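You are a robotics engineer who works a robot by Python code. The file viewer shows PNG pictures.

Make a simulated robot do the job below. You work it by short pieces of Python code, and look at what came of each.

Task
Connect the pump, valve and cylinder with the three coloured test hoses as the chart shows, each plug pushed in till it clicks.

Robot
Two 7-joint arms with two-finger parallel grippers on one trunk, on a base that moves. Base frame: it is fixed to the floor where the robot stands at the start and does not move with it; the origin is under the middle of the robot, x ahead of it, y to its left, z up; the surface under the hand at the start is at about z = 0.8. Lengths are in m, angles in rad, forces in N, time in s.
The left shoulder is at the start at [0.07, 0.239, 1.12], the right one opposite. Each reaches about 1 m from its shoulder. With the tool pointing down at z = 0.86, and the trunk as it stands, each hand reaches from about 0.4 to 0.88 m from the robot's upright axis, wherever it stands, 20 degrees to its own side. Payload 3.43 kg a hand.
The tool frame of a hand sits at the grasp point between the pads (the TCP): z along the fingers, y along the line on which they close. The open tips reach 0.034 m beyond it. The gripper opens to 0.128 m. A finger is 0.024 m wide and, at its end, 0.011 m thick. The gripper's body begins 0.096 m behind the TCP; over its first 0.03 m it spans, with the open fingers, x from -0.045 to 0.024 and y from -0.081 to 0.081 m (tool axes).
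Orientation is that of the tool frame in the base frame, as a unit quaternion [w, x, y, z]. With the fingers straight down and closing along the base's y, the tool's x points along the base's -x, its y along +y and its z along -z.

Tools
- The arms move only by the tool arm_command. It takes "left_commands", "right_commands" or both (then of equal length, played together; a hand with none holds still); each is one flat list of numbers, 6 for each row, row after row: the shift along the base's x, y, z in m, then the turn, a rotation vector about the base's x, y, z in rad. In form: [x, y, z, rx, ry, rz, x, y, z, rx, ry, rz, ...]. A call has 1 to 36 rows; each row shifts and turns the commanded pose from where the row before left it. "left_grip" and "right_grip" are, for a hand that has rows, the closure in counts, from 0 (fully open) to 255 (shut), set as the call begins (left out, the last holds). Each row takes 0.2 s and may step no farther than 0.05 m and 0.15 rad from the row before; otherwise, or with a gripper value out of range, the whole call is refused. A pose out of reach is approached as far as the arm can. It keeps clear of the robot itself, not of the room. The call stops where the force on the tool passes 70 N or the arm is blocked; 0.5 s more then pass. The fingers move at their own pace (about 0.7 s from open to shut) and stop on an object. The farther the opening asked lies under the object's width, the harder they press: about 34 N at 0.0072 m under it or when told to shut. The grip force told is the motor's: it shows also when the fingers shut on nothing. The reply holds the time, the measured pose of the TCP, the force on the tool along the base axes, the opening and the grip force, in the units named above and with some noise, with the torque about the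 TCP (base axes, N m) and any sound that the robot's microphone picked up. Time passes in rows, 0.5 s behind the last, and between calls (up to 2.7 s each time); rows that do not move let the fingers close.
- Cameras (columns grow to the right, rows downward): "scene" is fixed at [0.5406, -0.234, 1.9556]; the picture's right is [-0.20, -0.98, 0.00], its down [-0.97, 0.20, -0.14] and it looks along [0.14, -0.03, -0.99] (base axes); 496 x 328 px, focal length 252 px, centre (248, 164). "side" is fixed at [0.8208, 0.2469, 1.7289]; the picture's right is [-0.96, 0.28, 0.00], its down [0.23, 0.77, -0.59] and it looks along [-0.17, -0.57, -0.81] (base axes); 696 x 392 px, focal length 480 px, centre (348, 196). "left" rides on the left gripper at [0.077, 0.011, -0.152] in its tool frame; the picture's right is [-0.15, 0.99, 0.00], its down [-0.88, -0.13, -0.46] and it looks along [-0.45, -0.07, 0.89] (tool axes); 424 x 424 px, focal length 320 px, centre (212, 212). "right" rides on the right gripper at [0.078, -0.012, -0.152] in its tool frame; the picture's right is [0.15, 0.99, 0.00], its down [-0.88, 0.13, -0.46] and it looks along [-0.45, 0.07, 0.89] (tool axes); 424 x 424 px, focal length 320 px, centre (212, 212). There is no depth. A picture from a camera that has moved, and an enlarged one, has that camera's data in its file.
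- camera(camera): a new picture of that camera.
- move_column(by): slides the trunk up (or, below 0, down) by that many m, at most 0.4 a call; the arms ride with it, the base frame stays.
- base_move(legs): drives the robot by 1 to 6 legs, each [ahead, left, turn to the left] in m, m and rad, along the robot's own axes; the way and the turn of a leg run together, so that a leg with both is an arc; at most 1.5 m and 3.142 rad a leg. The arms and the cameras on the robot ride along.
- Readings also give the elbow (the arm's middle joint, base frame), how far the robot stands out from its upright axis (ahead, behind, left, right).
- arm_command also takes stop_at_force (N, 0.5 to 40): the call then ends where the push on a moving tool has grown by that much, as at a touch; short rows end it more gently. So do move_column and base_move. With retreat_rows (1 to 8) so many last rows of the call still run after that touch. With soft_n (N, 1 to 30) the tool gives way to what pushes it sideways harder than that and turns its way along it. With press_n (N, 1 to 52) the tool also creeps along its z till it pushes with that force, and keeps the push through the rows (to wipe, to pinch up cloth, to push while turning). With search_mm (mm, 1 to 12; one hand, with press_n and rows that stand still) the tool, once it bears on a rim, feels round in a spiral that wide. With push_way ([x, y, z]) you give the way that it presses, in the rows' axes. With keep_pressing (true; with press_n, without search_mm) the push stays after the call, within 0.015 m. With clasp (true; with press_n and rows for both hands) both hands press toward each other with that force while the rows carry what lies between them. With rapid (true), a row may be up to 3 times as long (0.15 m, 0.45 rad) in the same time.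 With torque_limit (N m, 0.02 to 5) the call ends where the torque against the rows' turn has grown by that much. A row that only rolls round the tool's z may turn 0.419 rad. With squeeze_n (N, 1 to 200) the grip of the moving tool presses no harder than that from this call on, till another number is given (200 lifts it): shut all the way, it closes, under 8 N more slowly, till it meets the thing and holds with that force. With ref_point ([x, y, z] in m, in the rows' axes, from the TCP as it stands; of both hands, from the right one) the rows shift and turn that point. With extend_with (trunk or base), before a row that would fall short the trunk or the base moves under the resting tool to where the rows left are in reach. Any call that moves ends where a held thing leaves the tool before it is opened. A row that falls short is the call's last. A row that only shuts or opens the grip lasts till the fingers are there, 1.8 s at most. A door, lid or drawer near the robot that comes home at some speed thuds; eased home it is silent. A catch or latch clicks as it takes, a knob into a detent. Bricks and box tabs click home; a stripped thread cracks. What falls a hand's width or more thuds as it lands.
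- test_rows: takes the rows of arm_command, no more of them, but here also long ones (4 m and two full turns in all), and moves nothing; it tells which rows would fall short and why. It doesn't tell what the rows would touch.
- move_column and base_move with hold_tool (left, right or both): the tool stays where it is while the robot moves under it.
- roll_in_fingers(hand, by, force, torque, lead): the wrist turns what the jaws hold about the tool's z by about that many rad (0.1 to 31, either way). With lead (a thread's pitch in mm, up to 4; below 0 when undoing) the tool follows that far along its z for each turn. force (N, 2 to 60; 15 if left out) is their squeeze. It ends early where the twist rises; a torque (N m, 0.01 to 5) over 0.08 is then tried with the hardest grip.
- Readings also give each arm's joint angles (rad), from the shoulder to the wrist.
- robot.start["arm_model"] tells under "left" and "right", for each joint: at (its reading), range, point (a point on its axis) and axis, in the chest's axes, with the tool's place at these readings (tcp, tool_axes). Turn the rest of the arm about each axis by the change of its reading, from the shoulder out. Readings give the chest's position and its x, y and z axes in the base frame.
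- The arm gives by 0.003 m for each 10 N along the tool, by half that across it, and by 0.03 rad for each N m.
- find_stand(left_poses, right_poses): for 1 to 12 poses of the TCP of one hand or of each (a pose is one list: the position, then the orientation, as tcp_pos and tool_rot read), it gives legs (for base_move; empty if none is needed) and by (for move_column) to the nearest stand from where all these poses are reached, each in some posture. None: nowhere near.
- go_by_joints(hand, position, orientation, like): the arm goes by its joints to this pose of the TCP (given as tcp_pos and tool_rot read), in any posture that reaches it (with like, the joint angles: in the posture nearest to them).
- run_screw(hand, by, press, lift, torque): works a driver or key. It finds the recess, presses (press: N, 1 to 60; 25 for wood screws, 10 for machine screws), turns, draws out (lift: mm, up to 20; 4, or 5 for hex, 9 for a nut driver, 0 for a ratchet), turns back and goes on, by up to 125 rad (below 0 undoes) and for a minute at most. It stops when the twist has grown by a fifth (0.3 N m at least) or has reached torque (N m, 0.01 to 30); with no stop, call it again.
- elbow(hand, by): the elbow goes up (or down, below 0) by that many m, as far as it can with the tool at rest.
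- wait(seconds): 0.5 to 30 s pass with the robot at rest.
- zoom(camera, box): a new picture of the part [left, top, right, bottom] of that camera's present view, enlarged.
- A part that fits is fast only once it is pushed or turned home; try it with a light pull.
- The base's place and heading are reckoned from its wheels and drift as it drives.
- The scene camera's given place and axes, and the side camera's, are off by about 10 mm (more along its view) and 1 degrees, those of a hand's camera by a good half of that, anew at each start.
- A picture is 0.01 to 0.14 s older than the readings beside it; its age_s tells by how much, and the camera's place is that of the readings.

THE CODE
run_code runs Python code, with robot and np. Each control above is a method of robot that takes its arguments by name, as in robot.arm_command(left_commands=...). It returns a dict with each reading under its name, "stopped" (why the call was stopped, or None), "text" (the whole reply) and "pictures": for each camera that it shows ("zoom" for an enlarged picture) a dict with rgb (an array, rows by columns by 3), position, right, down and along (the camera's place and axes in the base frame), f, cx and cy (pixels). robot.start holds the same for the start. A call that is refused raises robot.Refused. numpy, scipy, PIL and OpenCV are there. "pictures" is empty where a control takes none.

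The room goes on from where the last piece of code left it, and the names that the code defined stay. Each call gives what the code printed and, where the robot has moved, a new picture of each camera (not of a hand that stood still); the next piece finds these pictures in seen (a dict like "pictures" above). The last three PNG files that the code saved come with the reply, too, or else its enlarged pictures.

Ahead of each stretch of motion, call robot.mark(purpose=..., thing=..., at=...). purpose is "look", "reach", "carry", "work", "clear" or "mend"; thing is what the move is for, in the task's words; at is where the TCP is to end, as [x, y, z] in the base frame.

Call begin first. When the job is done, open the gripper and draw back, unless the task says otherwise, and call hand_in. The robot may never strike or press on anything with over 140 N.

Request:
begin()

```text
The code runs in /workdir/runs/start0.
t: 0.0
left_tcp_pos: [0.5173, -0.0745, 1.2308]
left_tool_rot: [-0.001, 0.0, 1.0, 0.0]
left_wrist_force: [0.0, 1.0, 0.6]
left_wrist_torque: [-0.04, 0.01, 0.02]
left_gripper_width: 0.128
left_grip_force: 0.2
left_joint angles: [2.049, 0.045, -1.269, 1.333, -1.148, 1.963, -1.693]
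left_elbow: [0.4454, 0.2274, 1.3287]
right_tcp_pos: [0.3535, -0.4876, 1.135]
right_tool_rot: [0.0, -0.001, 1.0, 0.0]
right_wrist_force: [0.6, 0.0, -0.7]
right_wrist_torque: [0.0, -0.02, 0.0]
right_gripper_width: 0.1278
right_grip_force: 0.0
right_joint angles: [0.291, 2.244, -0.077, 2.077, 2.26, -1.48, 0.346]
right_elbow: [0.0231, -0.5765, 1.3841]
trunk travel left (down, up): [-0.6, 0.34]
robot x, y, heading: [0.0023, 0.0005, 0.001]
stands out: [0.563, 0.299, 0.307, 0.663]
chest position: [0.0029, -0.003, 1.1194]
chest axes: [[1.0, 0.0, -0.0029], [0.0, 1.0, 0.002], [0.0029, -0.002, 1.0]]
at 0 s; pictures: scene, right, left, side
```

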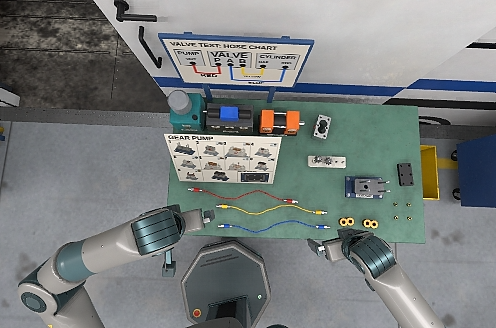

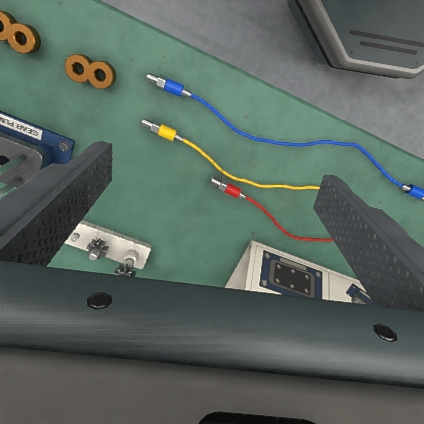

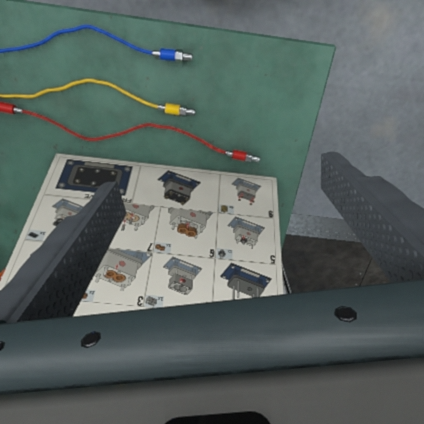

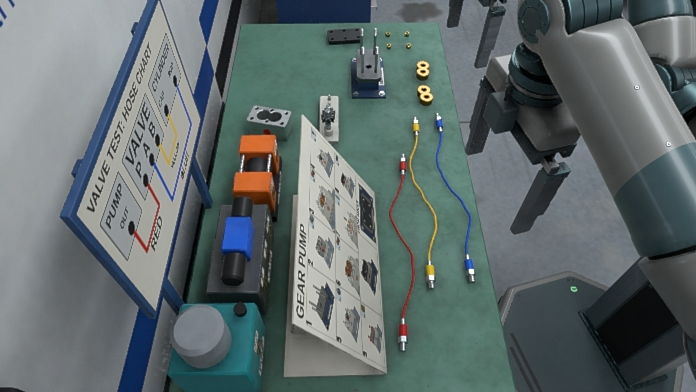

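```python
from PIL import Image
print(robot.start.keys())
for k,v in robot.start['pictures'].items():
    print(k, {a:b for a,b in v.items() if a!='rgb'})
r=robot.zoom(camera='scene', box=[150,25,330,145])
Image.fromarray(r['pictures']['zoom']['rgb']).save('a.png')
r=robot.zoom(camera='scene', box=[160,80,330,190])
Image.fromarray(r['pictures']['zoom']['rgb']).save('b.png')
r=robot.zoom(camera='side', box=[160,120,400,392])
Image.fromarray(r['pictures']['zoom']['rgb']).save('c.png')
print(r['pictures']['zoom']['rgb'].shape)
print(r['text'])
print(robot.start['arm_model'])
```

```text
dict_keys(['stopped', 'text', 't', 'left_tcp_pos', 'left_tool_rot', 'left_wrist_force', 'left_wrist_torque', 'left_gripper_width', 'left_grip_force', 'left_joint angles', 'left_elbow', 'right_tcp_pos', 'right_tool_rot', 'right_wrist_force', 'right_wrist_torque', 'right_gripper_width', 'right_grip_force', 'right_joint angles', 'right_elbow', 'trunk travel left (down, up)', 'robot x, y, heading', 'stands out', 'chest position', 'chest axes', 'pictures', 'arm_model'])
scene {'position': array([ 0.5406, -0.234 ,  1.9556]), 'right': array([-0.2014, -0.9795,  0.    ]), 'down': array([-0.97  ,  0.1994, -0.1392]), 'along': array([ 0.1364, -0.028 , -0.9903]), 'f': 251.5, 'cx': 248.0, 'cy': 164.0, 'age_s': 0.081}
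right {'position': array([ 0.2758, -0.5001,  1.2878]), 'right': array([-0.1468,  0.9892, -0.0015]), 'down': array([0.8807, 0.1313, 0.4551]), 'along': array([ 0.4503,  0.0654, -0.8905]), 'f': 320.1, 'cx': 212.0, 'cy': 212.0, 'age_s': 0.017}
left {'position': array([ 0.4404, -0.0641,  1.3817]), 'right': array([0.1459, 0.9893, 0.0012]), 'down': array([ 0.8804, -0.1303,  0.4561]), 'along': array([ 0.4514, -0.0656, -0.8899]), 'f': 320.1, 'cx': 212.0, 'cy': 212.0, 'age_s': 0.042}
side {'position': array([0.8208, 0.2469, 1.7289]), 'right': array([-0.9589,  0.2836,  0.    ]), 'down': array([ 0.2284,  0.7722, -0.5929]), 'along': array([-0.1682, -0.5685, -0.8053]), 'f': 480.3, 'cx': 348.0, 'cy': 196.0, 'age_s': 0.039}
(392, 696, 3)
1.44 times; it has an f, cx and cy of its own
{'left': {'at': [2.04937, 0.04555, -1.26816, 1.33378, -1.1486, 1.96402, -1.69245], 'range': [[-1.15192, 2.96706], [-0.40143, 2.56563], [-2.56563, 2.56563], [0.03491, 2.51327], [-2.86234, 2.86234], [-2.00713, 2.00713], [-3.00197, 3.00197]], 'point': [[0.0668, 0.1655, 0.0002], [0.0668, 0.2417, 0.0001], [0.1806, 0.2476, 0.0595], [0.4428, 0.2304, 0.2075], [0.4837, 0.1406, 0.2617], [0.5091, -0.0689, 0.3502], [0.5094, -0.0691, 0.2952]], 'axis': [[0.0, -1.0, 0.002], [-0.463, 0.0018, 0.8863], [-0.8854, -0.0464, -0.4625], [0.454, -0.2994, -0.8392], [-0.1112, 0.9155, -0.3867], [0.9924, 0.1226, 0.0049], [-0.0054, 0.0032, 1.0]], 'slides': [False, False, False, False, False, False, False], 'tcp': [0.5104, -0.0697, 0.1142], 'tool_axes': [[-1.0, -0.0013, -0.0054], [-0.0013, 1.0, -0.0033], [0.0054, -0.0032, -1.0]]}, 'right': {'at': [0.29182, 2.24519, -0.07627, 2.07659, 2.25968, -1.48039, 0.3454], 'range': [[-1.15192, 2.96706], [-0.40143, 2.56563], [-2.56563, 2.56563], [0.03491, 2.51327], [-2.86234, 2.86234], [-2.00713, 2.00713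], [-3.00197, 3.00197]], 'point': [[0.0668, -0.1611, 0.0009], [0.0668, -0.2372, 0.001], [0.0435, -0.3374, 0.078], [0.0208, -0.5728, 0.2653], [0.132, -0.5596, 0.2767], [0.3466, -0.4825, 0.2569], [0.3469, -0.4827, 0.2019]], 'axis': [[0.0, -1.0, 0.002], [-0.9569, -0.0006, -0.2904], [-0.1814, -0.7799, 0.5991], [-0.1533, 0.6242, 0.7661], [0.9376, 0.3366, -0.0867], [0.3383, -0.941, 0.0047], [0.0051, -0.0032, -1.0]], 'slides': [False, False, False, False, False, False, False], 'tcp': [0.3478, -0.4833, 0.0209], 'tool_axes': [[-1.0, 0.0002, -0.0051], [0.0003, 1.0, -0.0032], [0.0051, -0.0032, -1.0]]}}
at 0 s; pictures: a.png, b.png, c.png
```

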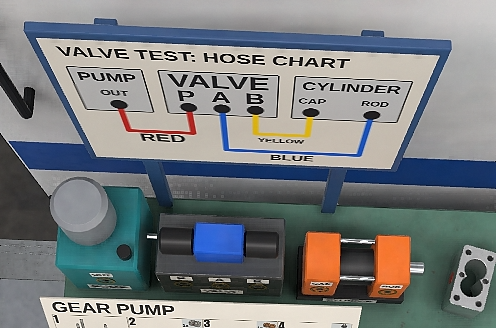

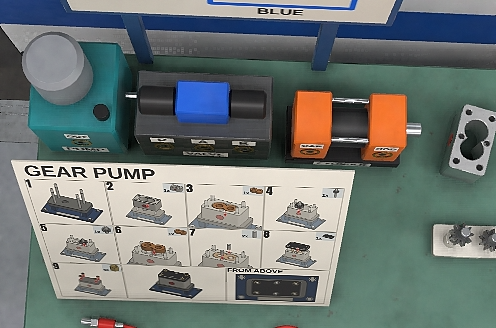

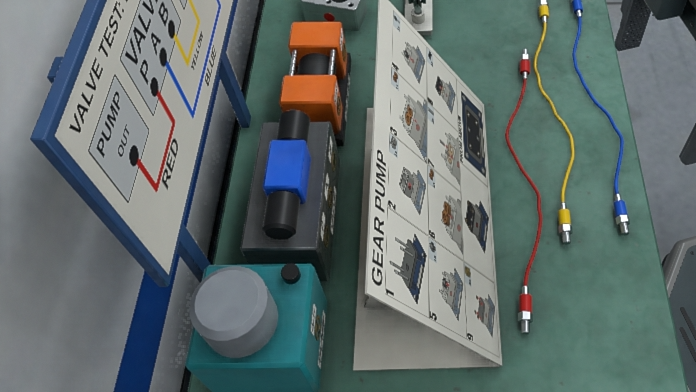

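```python
def zsave(cam, box, name, scale=2):
    r=robot.zoom(camera=cam, box=box)
    p=r['pictures']['zoom']
    im=Image.fromarray(p['rgb'])
    if scale!=1: im=im.resize((int(im.width*scale),int(im.height*scale)),Image.LANCZOS)
    im.save(name)
    print(name, p['rgb'].shape, p['f'],p['cx'],p['cy'])
    return p
pa=zsave('scene',[160,85,243,140],'a.png')
pb=zsave('scene',[230,88,313,143],'b.png')
pc=zsave('side',[170,190,400,392],'c.png')
```

```text
a.png (328, 496, 3) 1500.1 525.3 471.1
b.png (328, 496, 3) 1500.1 107.9 453.2
c.png (392, 696, 3) 932.0 470.3 11.6
at 0 s; pictures: a.png, b.png, c.png
```

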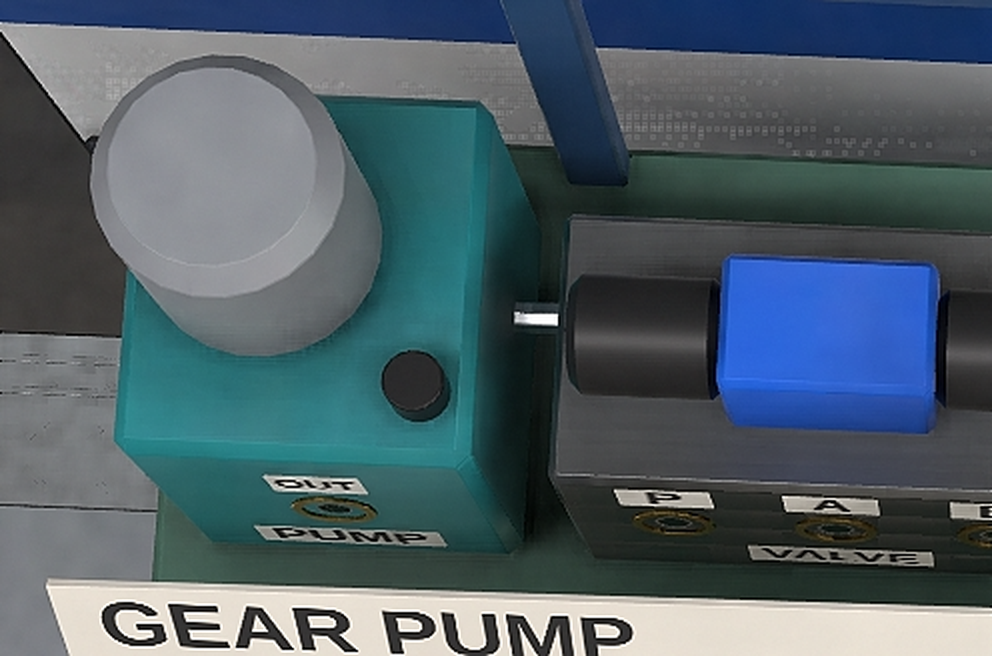

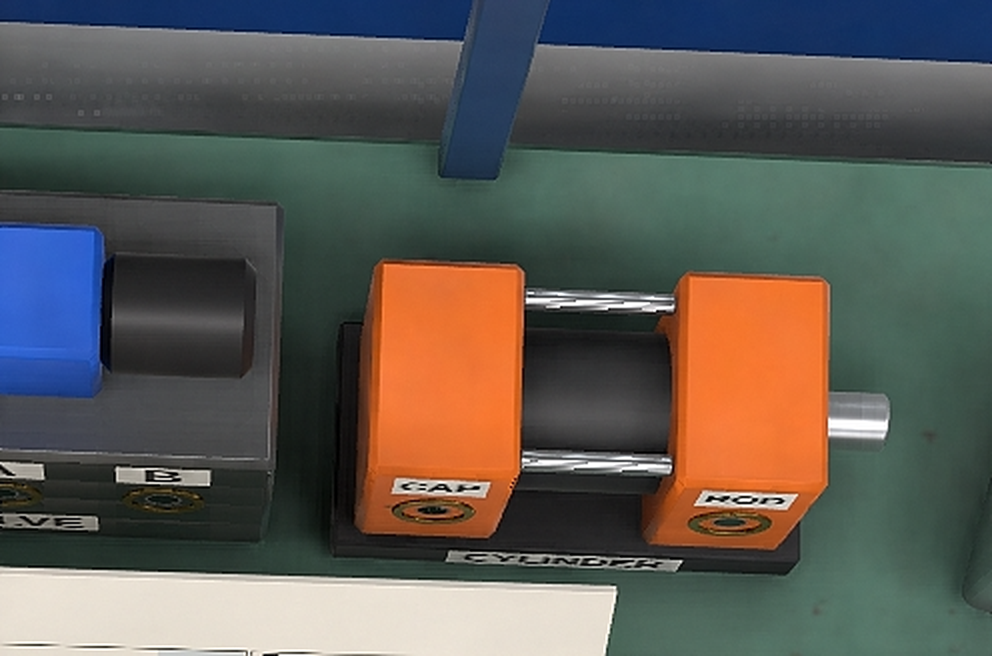

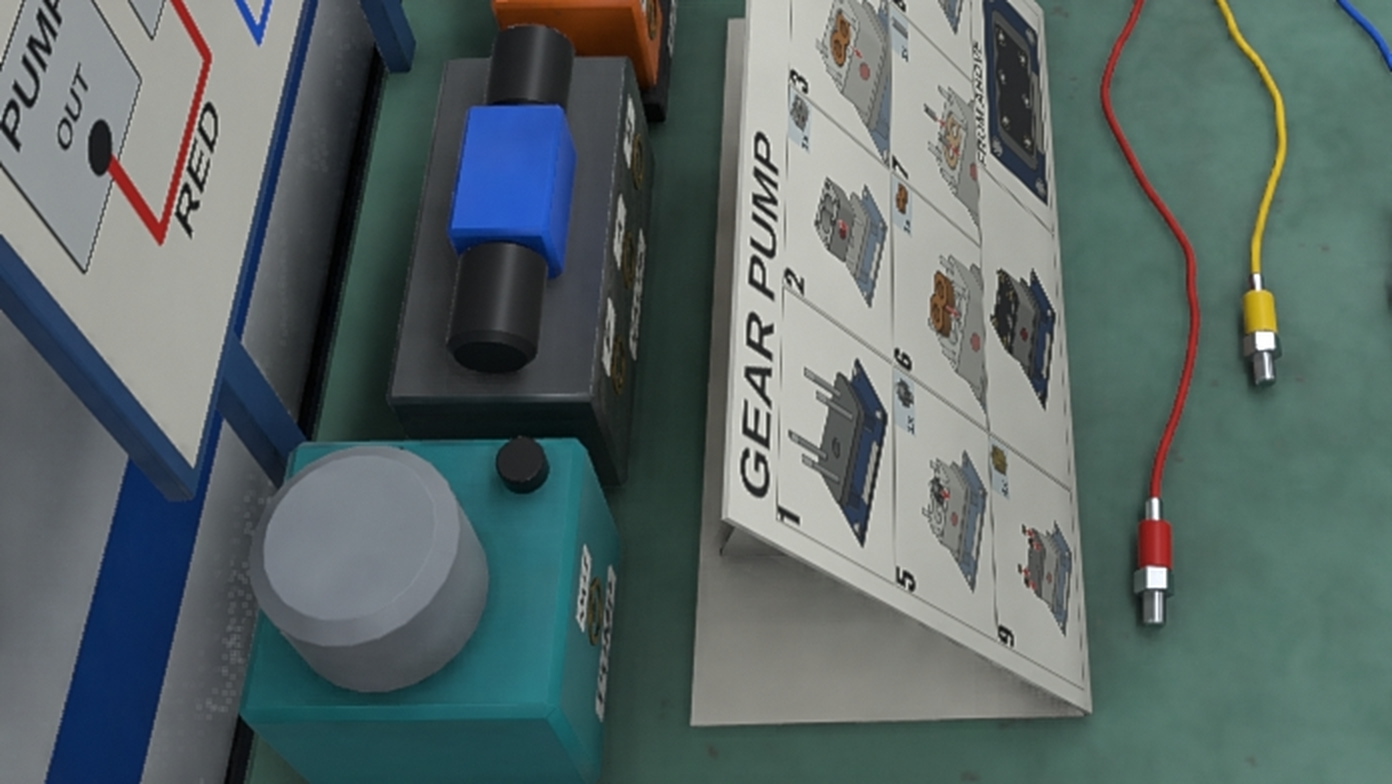

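```python
P=robot.start['pictures']
def ray(p,u,v):
    d=p['along']+p['right']*(u-p['cx'])/p['f']+p['down']*(v-p['cy'])/p['f']
    return np.array(p['position']), d/np.linalg.norm(d)
def tri(*rs):
    A=np.zeros((3,3));b=np.zeros(3)
    for o,d in rs:
        M=np.eye(3)-np.outer(d,d);A+=M;b+=M@o
    x=np.linalg.solve(A,b)
    res=[np.linalg.norm((np.eye(3)-np.outer(d,d))@(x-o)) for o,d in rs]
    return x.round(4),np.round(res,4)
def onz(r,z):
    o,d=r; return (o+d*(z-o[2])/d[2]).round(4)
def proj(p,X):
    v=np.array(X)-p['position']; z=v@p['along']
    return np.array([p['cx']+p['f']*(v@p['right'])/z, p['cy']+p['f']*(v@p['down'])/z])
R2=lambda p,u,v: ray(p,u/2,v/2)
print('card TL',tri(R2(pa,47,580),R2(pc,724,519)))
print('card TR',tri(R2(pb,616,588),ray(P['side'],301,114)))
print('OUT',tri(R2(pa,335,509),R2(pc,595,612)))
print('P',tri(R2(pa,674,522),R2(pc,618,360)))
print('A',tri(R2(pa,835,529),R2(pc,629,255)))
print('B',tri(R2(pb,162,499),R2(pc,639,160)))
print('pump knob',tri(R2(pa,413,380),R2(pc,522,461)))
print('pump top front left',tri(R2(pa,116,441),R2(pc,556,710)))
print('valve top front left',tri(R2(pa,556,475),R2(pc,593,398)))
print('valve bot front left',tri(R2(pa,594,556),R2(pc,626,485)))
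print('card BL',tri(ray(P['scene'],179,181),R2(pc,1091,712),ray(P['left'],276,177)))
print('card back L',onz(R2(pc,692,724),0.8),'back R',onz(R2(pc,728,20),0.8))
pd=zsave('scene',[175,175,260,240],'a.png')
pe=zsave('scene',[255,175,340,240],'b.png')
pf=zsave('side',[220,90,460,225],'c.png')
```

```text
card TL (array([ 0.8193, -0.    ,  1.1232]), array([0.0045, 0.0045]))
card TR (array([ 0.7228, -0.3885,  1.1151]), array([0.001, 0.001]))
OUT (array([ 0.8826, -0.0505,  0.9422]), array([0.0032, 0.0032]))
P (array([ 0.853 , -0.1646,  0.9417]), array([0.0017, 0.0017]))
A (array([ 0.8385, -0.2187,  0.941 ]), array([0.0007, 0.0007]))
B (array([ 0.8247, -0.2731,  0.938 ]), array([0.0005, 0.0005]))
pump knob (array([ 0.8958, -0.0947,  1.0113]), array([0.0017, 0.0017]))
pump top front left (array([0.899 , 0.0053, 1.0029]), array([0.0027, 0.0027]))
valve top front left (array([ 0.8656, -0.1311,  0.9778]), array([0.0013, 0.0013]))
valve bot front left (array([ 0.8639, -0.1295,  0.8839]), array([0.0016, 0.0016]))
card BL (array([0.6751, 0.0302, 0.8425]), array([0.019 , 0.0105, 0.0161]))
card back L [ 0.862  -0.0386  0.8   ] back R [ 0.7524 -0.4486  0.8   ]
a.png (328, 496, 3) 1269.3 401.9 -55.5
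b.png (328, 496, 3) 1269.3 -1.8 -55.5
c.png (392, 696, 3) 1392.8 371.2 307.6
at 0 s; pictures: a.png, b.png, c.png
```

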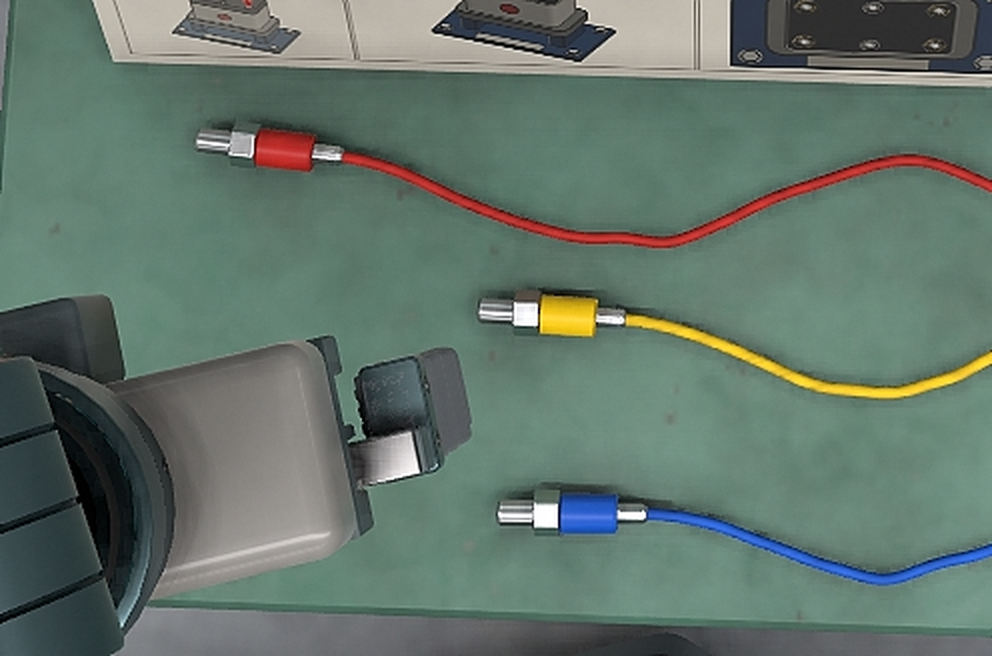

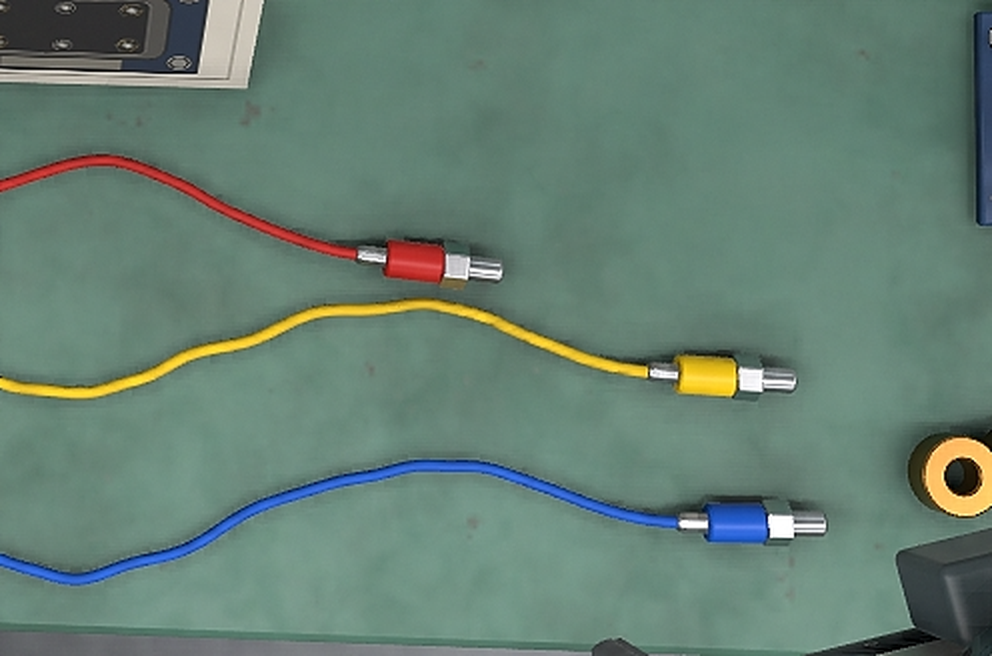

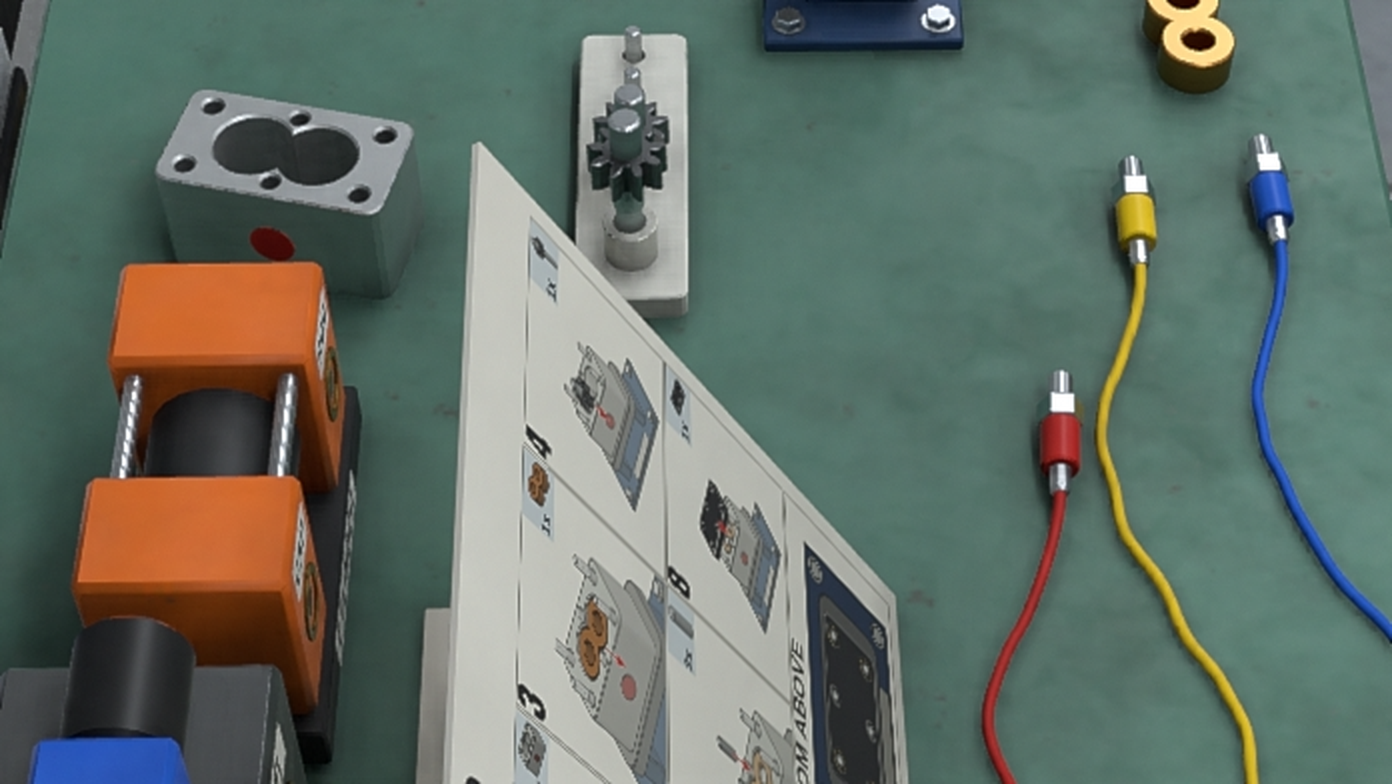

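```python
pg=zsave('left',[140,30,300,190],'a.png')
ph=zsave('right',[120,55,280,215],'b.png')
pi_=zsave('side',[280,240,520,392],'c.png')
```

```text
a.png (424, 424, 3) 848.3 190.8 482.3
b.png (424, 424, 3) 848.3 243.8 416.0
c.png (392, 696, 3) 1238.6 213.9 -113.5
at 0 s; pictures: a.png, b.png, c.png
```

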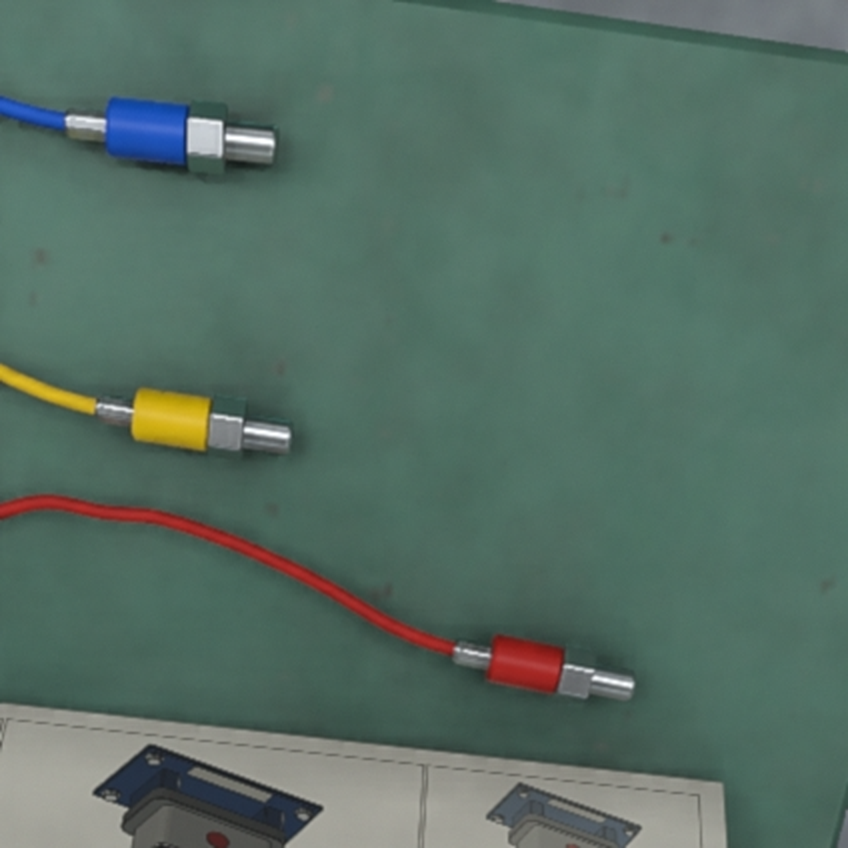

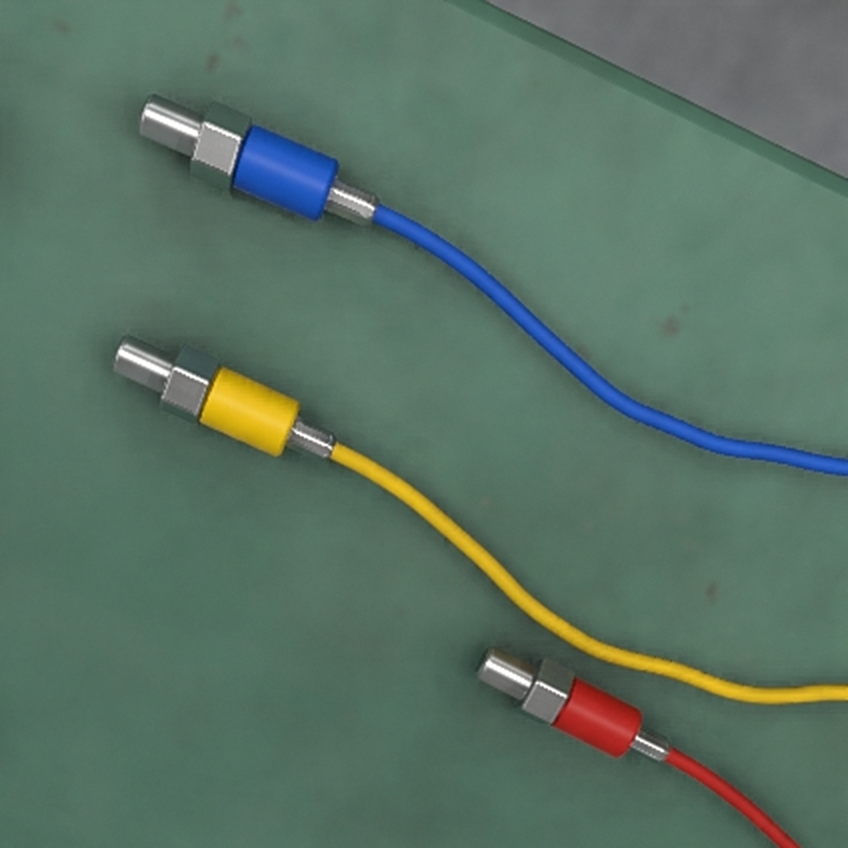

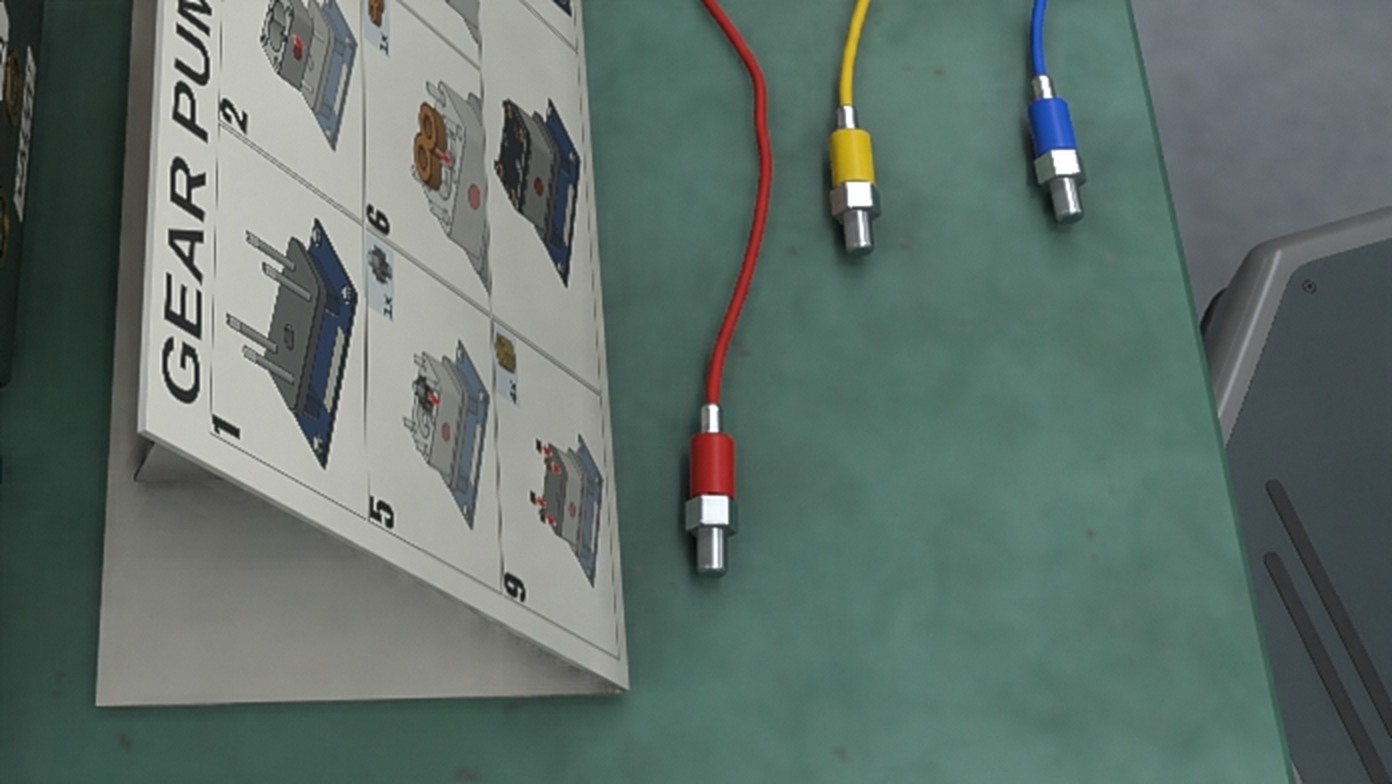

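```python
from scipy.optimize import least_squares
from scipy.spatial.transform import Rotation as Rot
obs=[] # (name, camkey, pic, u, v)
def O(n,c,p,u,v,s=2): obs.append((n,c,p,u/s,v/s))
for n,u,v in [('rL',284,150),('yL',568,316),('bL',588,514),('cBL',113,61),('rLf',342,155),('yLf',626,318),('bLf',647,514)]: O(n,'scene',pd,u,v)
for n,u,v in [('rR',415,261),('yR',707,376),('bR',737,523),('cBR',247,88),('rRf',357,254),('yRf',649,371),('bRf',679,521)]: O(n,'scene',pe,u,v)
for n,u,v in [('rR',1060,442),('yR',1136,221),('bR',1271,198),('cTR',478,143),('cBR',895,595),('CAP',311,601),('ROD',332,383),('rRf',1059,491),('yRf',1140,263),('bRf',1279,241)]: O(n,'side',pf,u,v)
for n,u,v in [('rL',712,463),('yL',852,154),('bL',1052,122),('cBL',628,689),('cTL',143,431),('rLf',711,405),('yLf',846,106),('bLf',1042,76)]: O(n,'side',pi_,u,v)
for n,u,v in [('bL',147,131),('yL',171,419),('rL',525,664),('cBL',723,783),('bLf',66,123),('yLf',97,407),('rLf',454,651)]: O(n,'left',pg,u,v)
for n,u,v in [('bR',286,172),('yR',249,411),('rR',598,717),('bRf',376,212),('yRf',332,449),('rRf',667,753)]: O(n,'right',ph,u,v)
for n,u,v in [('cTL',47,580),('OUT',335,509),('P',674,522),('A',835,529),('knob',413,380),('vtl',556,475),('vbl',594,556)]: O(n,'scene',pa,u,v)
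for n,u,v in [('cTR',616,588),('B',162,499),('CAP',433,511),('ROD',730,523)]: O(n,'scene',pb,u,v)
for n,u,v in [('OUT',595,612),('P',618,360),('A',629,255),('B',639,160),('knob',522,461),('vtl',593,398),('vbl',626,485)]: O(n,'side',pc,u,v)
O('cBR','right',P['right'],252,240,1); O('cBR','left',P['left'],57,153,1)
cams=['scene','side','left','right']
names=sorted({o[0] for o in obs})
def adj(p,c):
    R=Rot.from_rotvec(c[3:]).as_matrix()
    q=dict(p); q['position']=p['position']+c[:3]
    for k in('right','down','along'): q[k]=R@p[k]
    return q
X0=np.array([tri(*[ray(o[2],o[3],o[4]) for o in obs if o[0]==n])[0] for n in names])
def res(x):
    C=x[:24].reshape(4,6); X=x[24:].reshape(-1,3); r=[]
    for n,c,p,u,v in obs:
        q=adj(p,C[cams.index(c)]); Xn=X[names.index(n)]
        dist=np.linalg.norm(Xn-q['position'])
        r+=list((proj(q,Xn)-[u,v])/p['f']*dist/0.0008)
    for i,c in enumerate(cams):
        s=1 if i<2 else 0.55
        r+=list(C[i,:3]/(0.008*s))+list(C[i,3:]/(0.012*s))
    return np.array(r)
sol=least_squares(res,np.r_[np.zeros(24),X0.ravel()],loss='soft_l1')
C=sol.x[:24].reshape(4,6); X=dict(zip(names,sol.x[24:].reshape(-1,3)))
print(C.round(4)); 
for n in names: print(n,X[n].round(4))
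print(np.abs(res(sol.x)).round(1))
CC=dict(zip(cams,C))
```

```text
[[-0.0033 -0.0069 -0.0113 -0.0136  0.0069 -0.0302]
 [ 0.002   0.0063 -0.0005  0.0109 -0.004   0.0031]
 [-0.0011  0.0005  0.0062 -0.0031  0.0011 -0.0006]
 [ 0.0015 -0.0004 -0.0015  0.0002 -0.0008  0.0014]]
A [ 0.8477 -0.2486  0.8581]
B [ 0.832  -0.3067  0.856 ]
CAP [ 0.8057 -0.4048  0.8524]
OUT [ 0.899  -0.0686  0.8523]
P [ 0.8643 -0.191   0.8572]
ROD [ 0.776  -0.5123  0.8517]
bL [ 0.4381 -0.1378  0.8065]
bLf [ 0.4317 -0.1622  0.8011]
bR [ 0.3352 -0.5476  0.7975]
bRf [ 0.3418 -0.5226  0.7965]
cBL [0.6813 0.0272 0.7976]
cBR [ 0.5718 -0.3834  0.7941]
cTL [ 0.8281 -0.013   1.0605]
cTR [ 0.7189 -0.422   1.0588]
knob [ 0.9119 -0.1166  0.9313]
rL [ 0.6238 -0.041   0.805 ]
rLf [ 0.6159 -0.0648  0.8014]
rR [ 0.4793 -0.4367  0.7998]
rRf [ 0.4885 -0.4126  0.7986]
vbl [ 0.8775 -0.1539  0.7895]
vtl [ 0.8783 -0.155   0.8966]
yL [ 0.5233 -0.1479  0.8055]
yLf [ 0.5163 -0.172   0.8007]
yR [ 0.4004 -0.5517  0.7977]
yRf [ 0.4081 -0.527   0.7974]
[0.3 0.  0.2 0.1 0.2 0.1 0.2 0.2 0.  0.  0.1 0.4 0.2 0.1 0.2 0.2 0.1 0.5
 0.2 0.1 0.2 0.  0.1 0.1 0.1 0.1 0.3 0.2 0.4 0.2 0.  0.2 0.3 0.2 0.2 0.1
 0.5 0.1 0.1 0.  0.1 0.  0.4 0.1 0.3 0.1 0.  0.1 0.6 0.4 0.4 0.3 0.6 0.3
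 0.1 0.2 0.2 0.  0.4 0.3 0.4 0.1 1.  0.5 0.2 0.4 0.1 0.5 0.2 0.5 0.1 0.4
 0.4 0.7 0.  0.  0.3 0.3 0.1 0.2 0.4 0.4 0.7 0.4 0.3 0.  0.3 0.1 0.3 0.2
 0.  0.2 0.  0.2 0.1 0.6 0.1 0.4 0.  0.1 0.1 0.4 0.1 0.5 0.  0.2 0.  0.2
 0.  0.1 0.  0.1 0.2 0.1 0.6 0.1 0.4 0.1 0.2 0.1 0.1 0.  0.4 0.1 0.5 0.1
 0.7 0.3 0.3 0.1 0.4 0.9 1.4 1.1 0.6 2.5 0.2 0.8 0.1 0.9 0.3 0.3 0.3 0.1
 1.4 0.5 0.2 0.1 0.3 0.1 0.3 0.  0.1 0.2]
at 0 s; pictures: none, as the robot has not moved
```

```python
pj=zsave('side',[420,0,696,260],'a.png')
pk=zsave('side',[270,290,390,390],'b.png')
pl=zsave('scene',[120,190,260,328],'c.png')
```

```text
a.png (392, 696, 3) 724.1 171.3 295.5
b.png (392, 696, 3) 1882.7 418.6 -368.5
c.png (328, 496, 3) 597.9 385.9 -61.8
at 0 s; pictures: a.png, b.png, c.png
```

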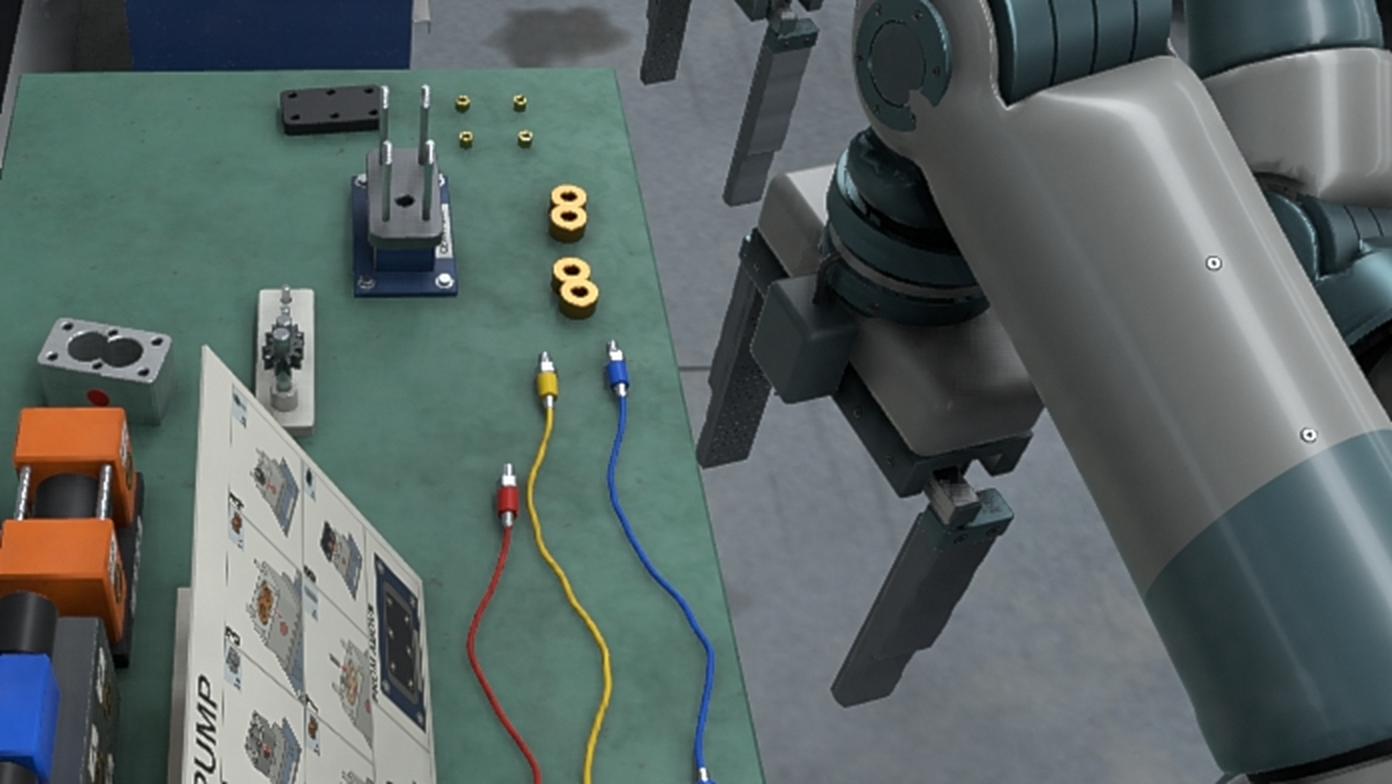

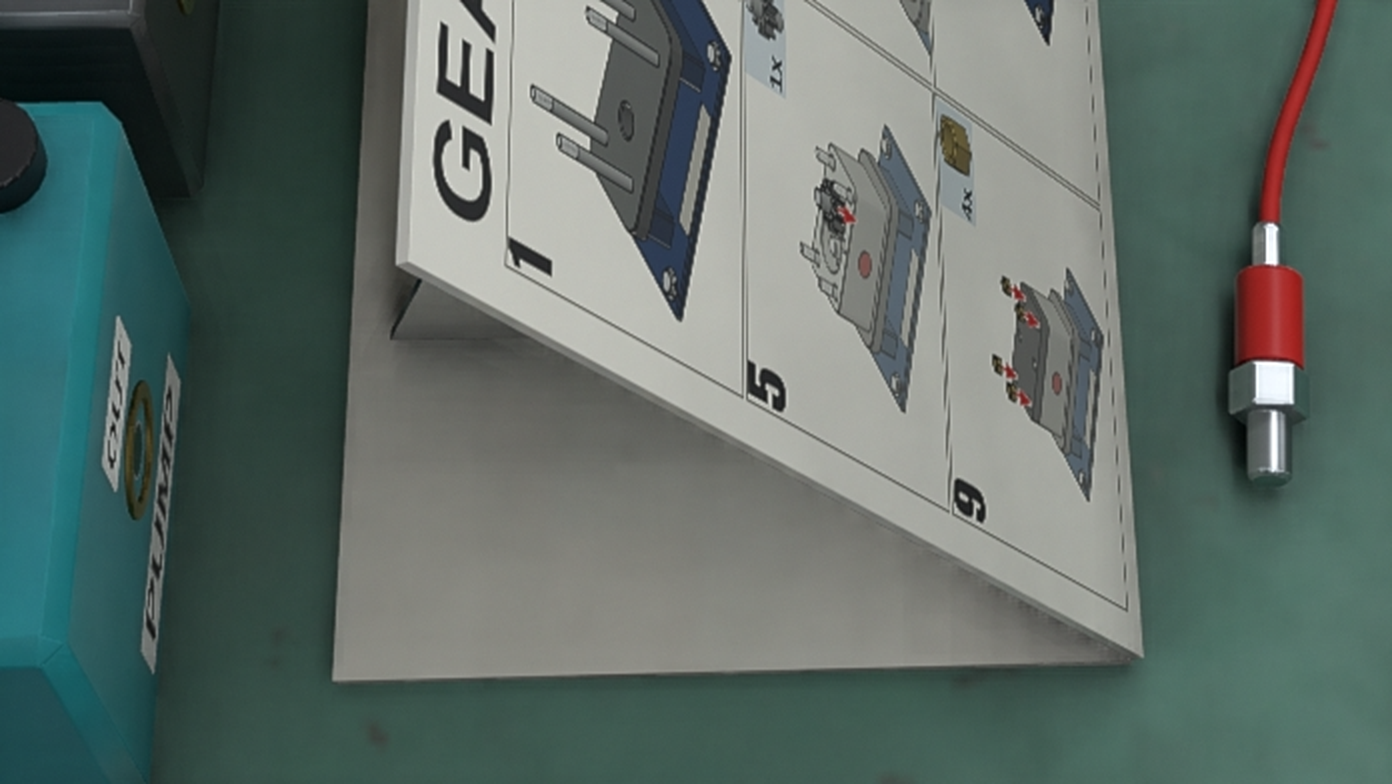

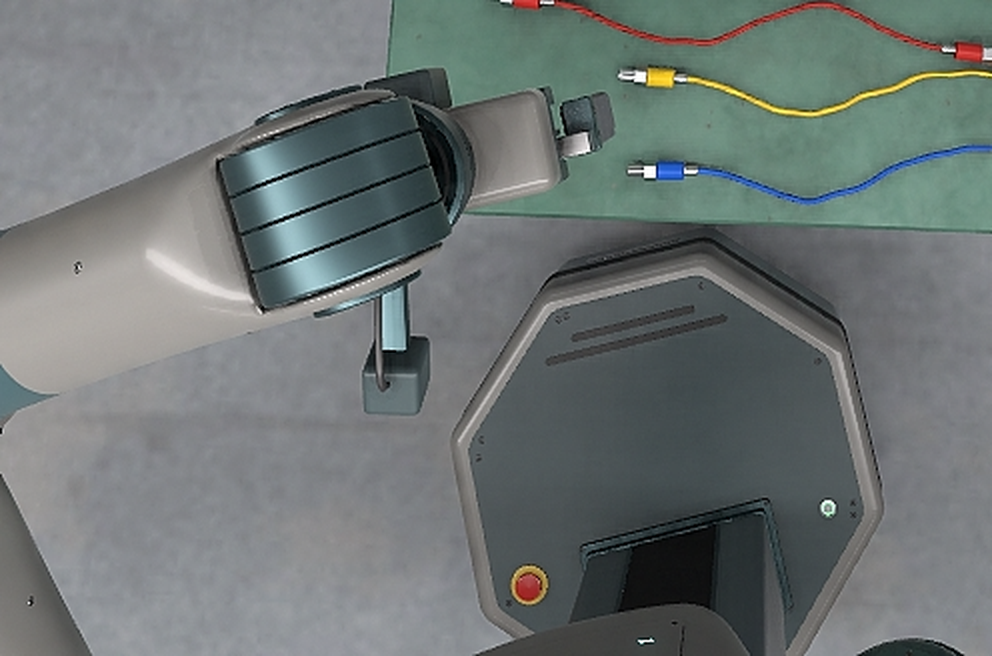

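```python
pm=zsave('scene',[280,90,470,290],'a.png')
pn=zsave('side',[40,0,290,392],'b.png')
po=zsave('left',[200,140,424,320],'c.png')
```

```text
a.png (328, 496, 3) 412.5 89.3 121.4
b.png (392, 696, 3) 480.3 348.0 196.0
c.png (424, 424, 3) 605.9 22.7 177.9
at 0 s; pictures: a.png, b.png, c.png
```

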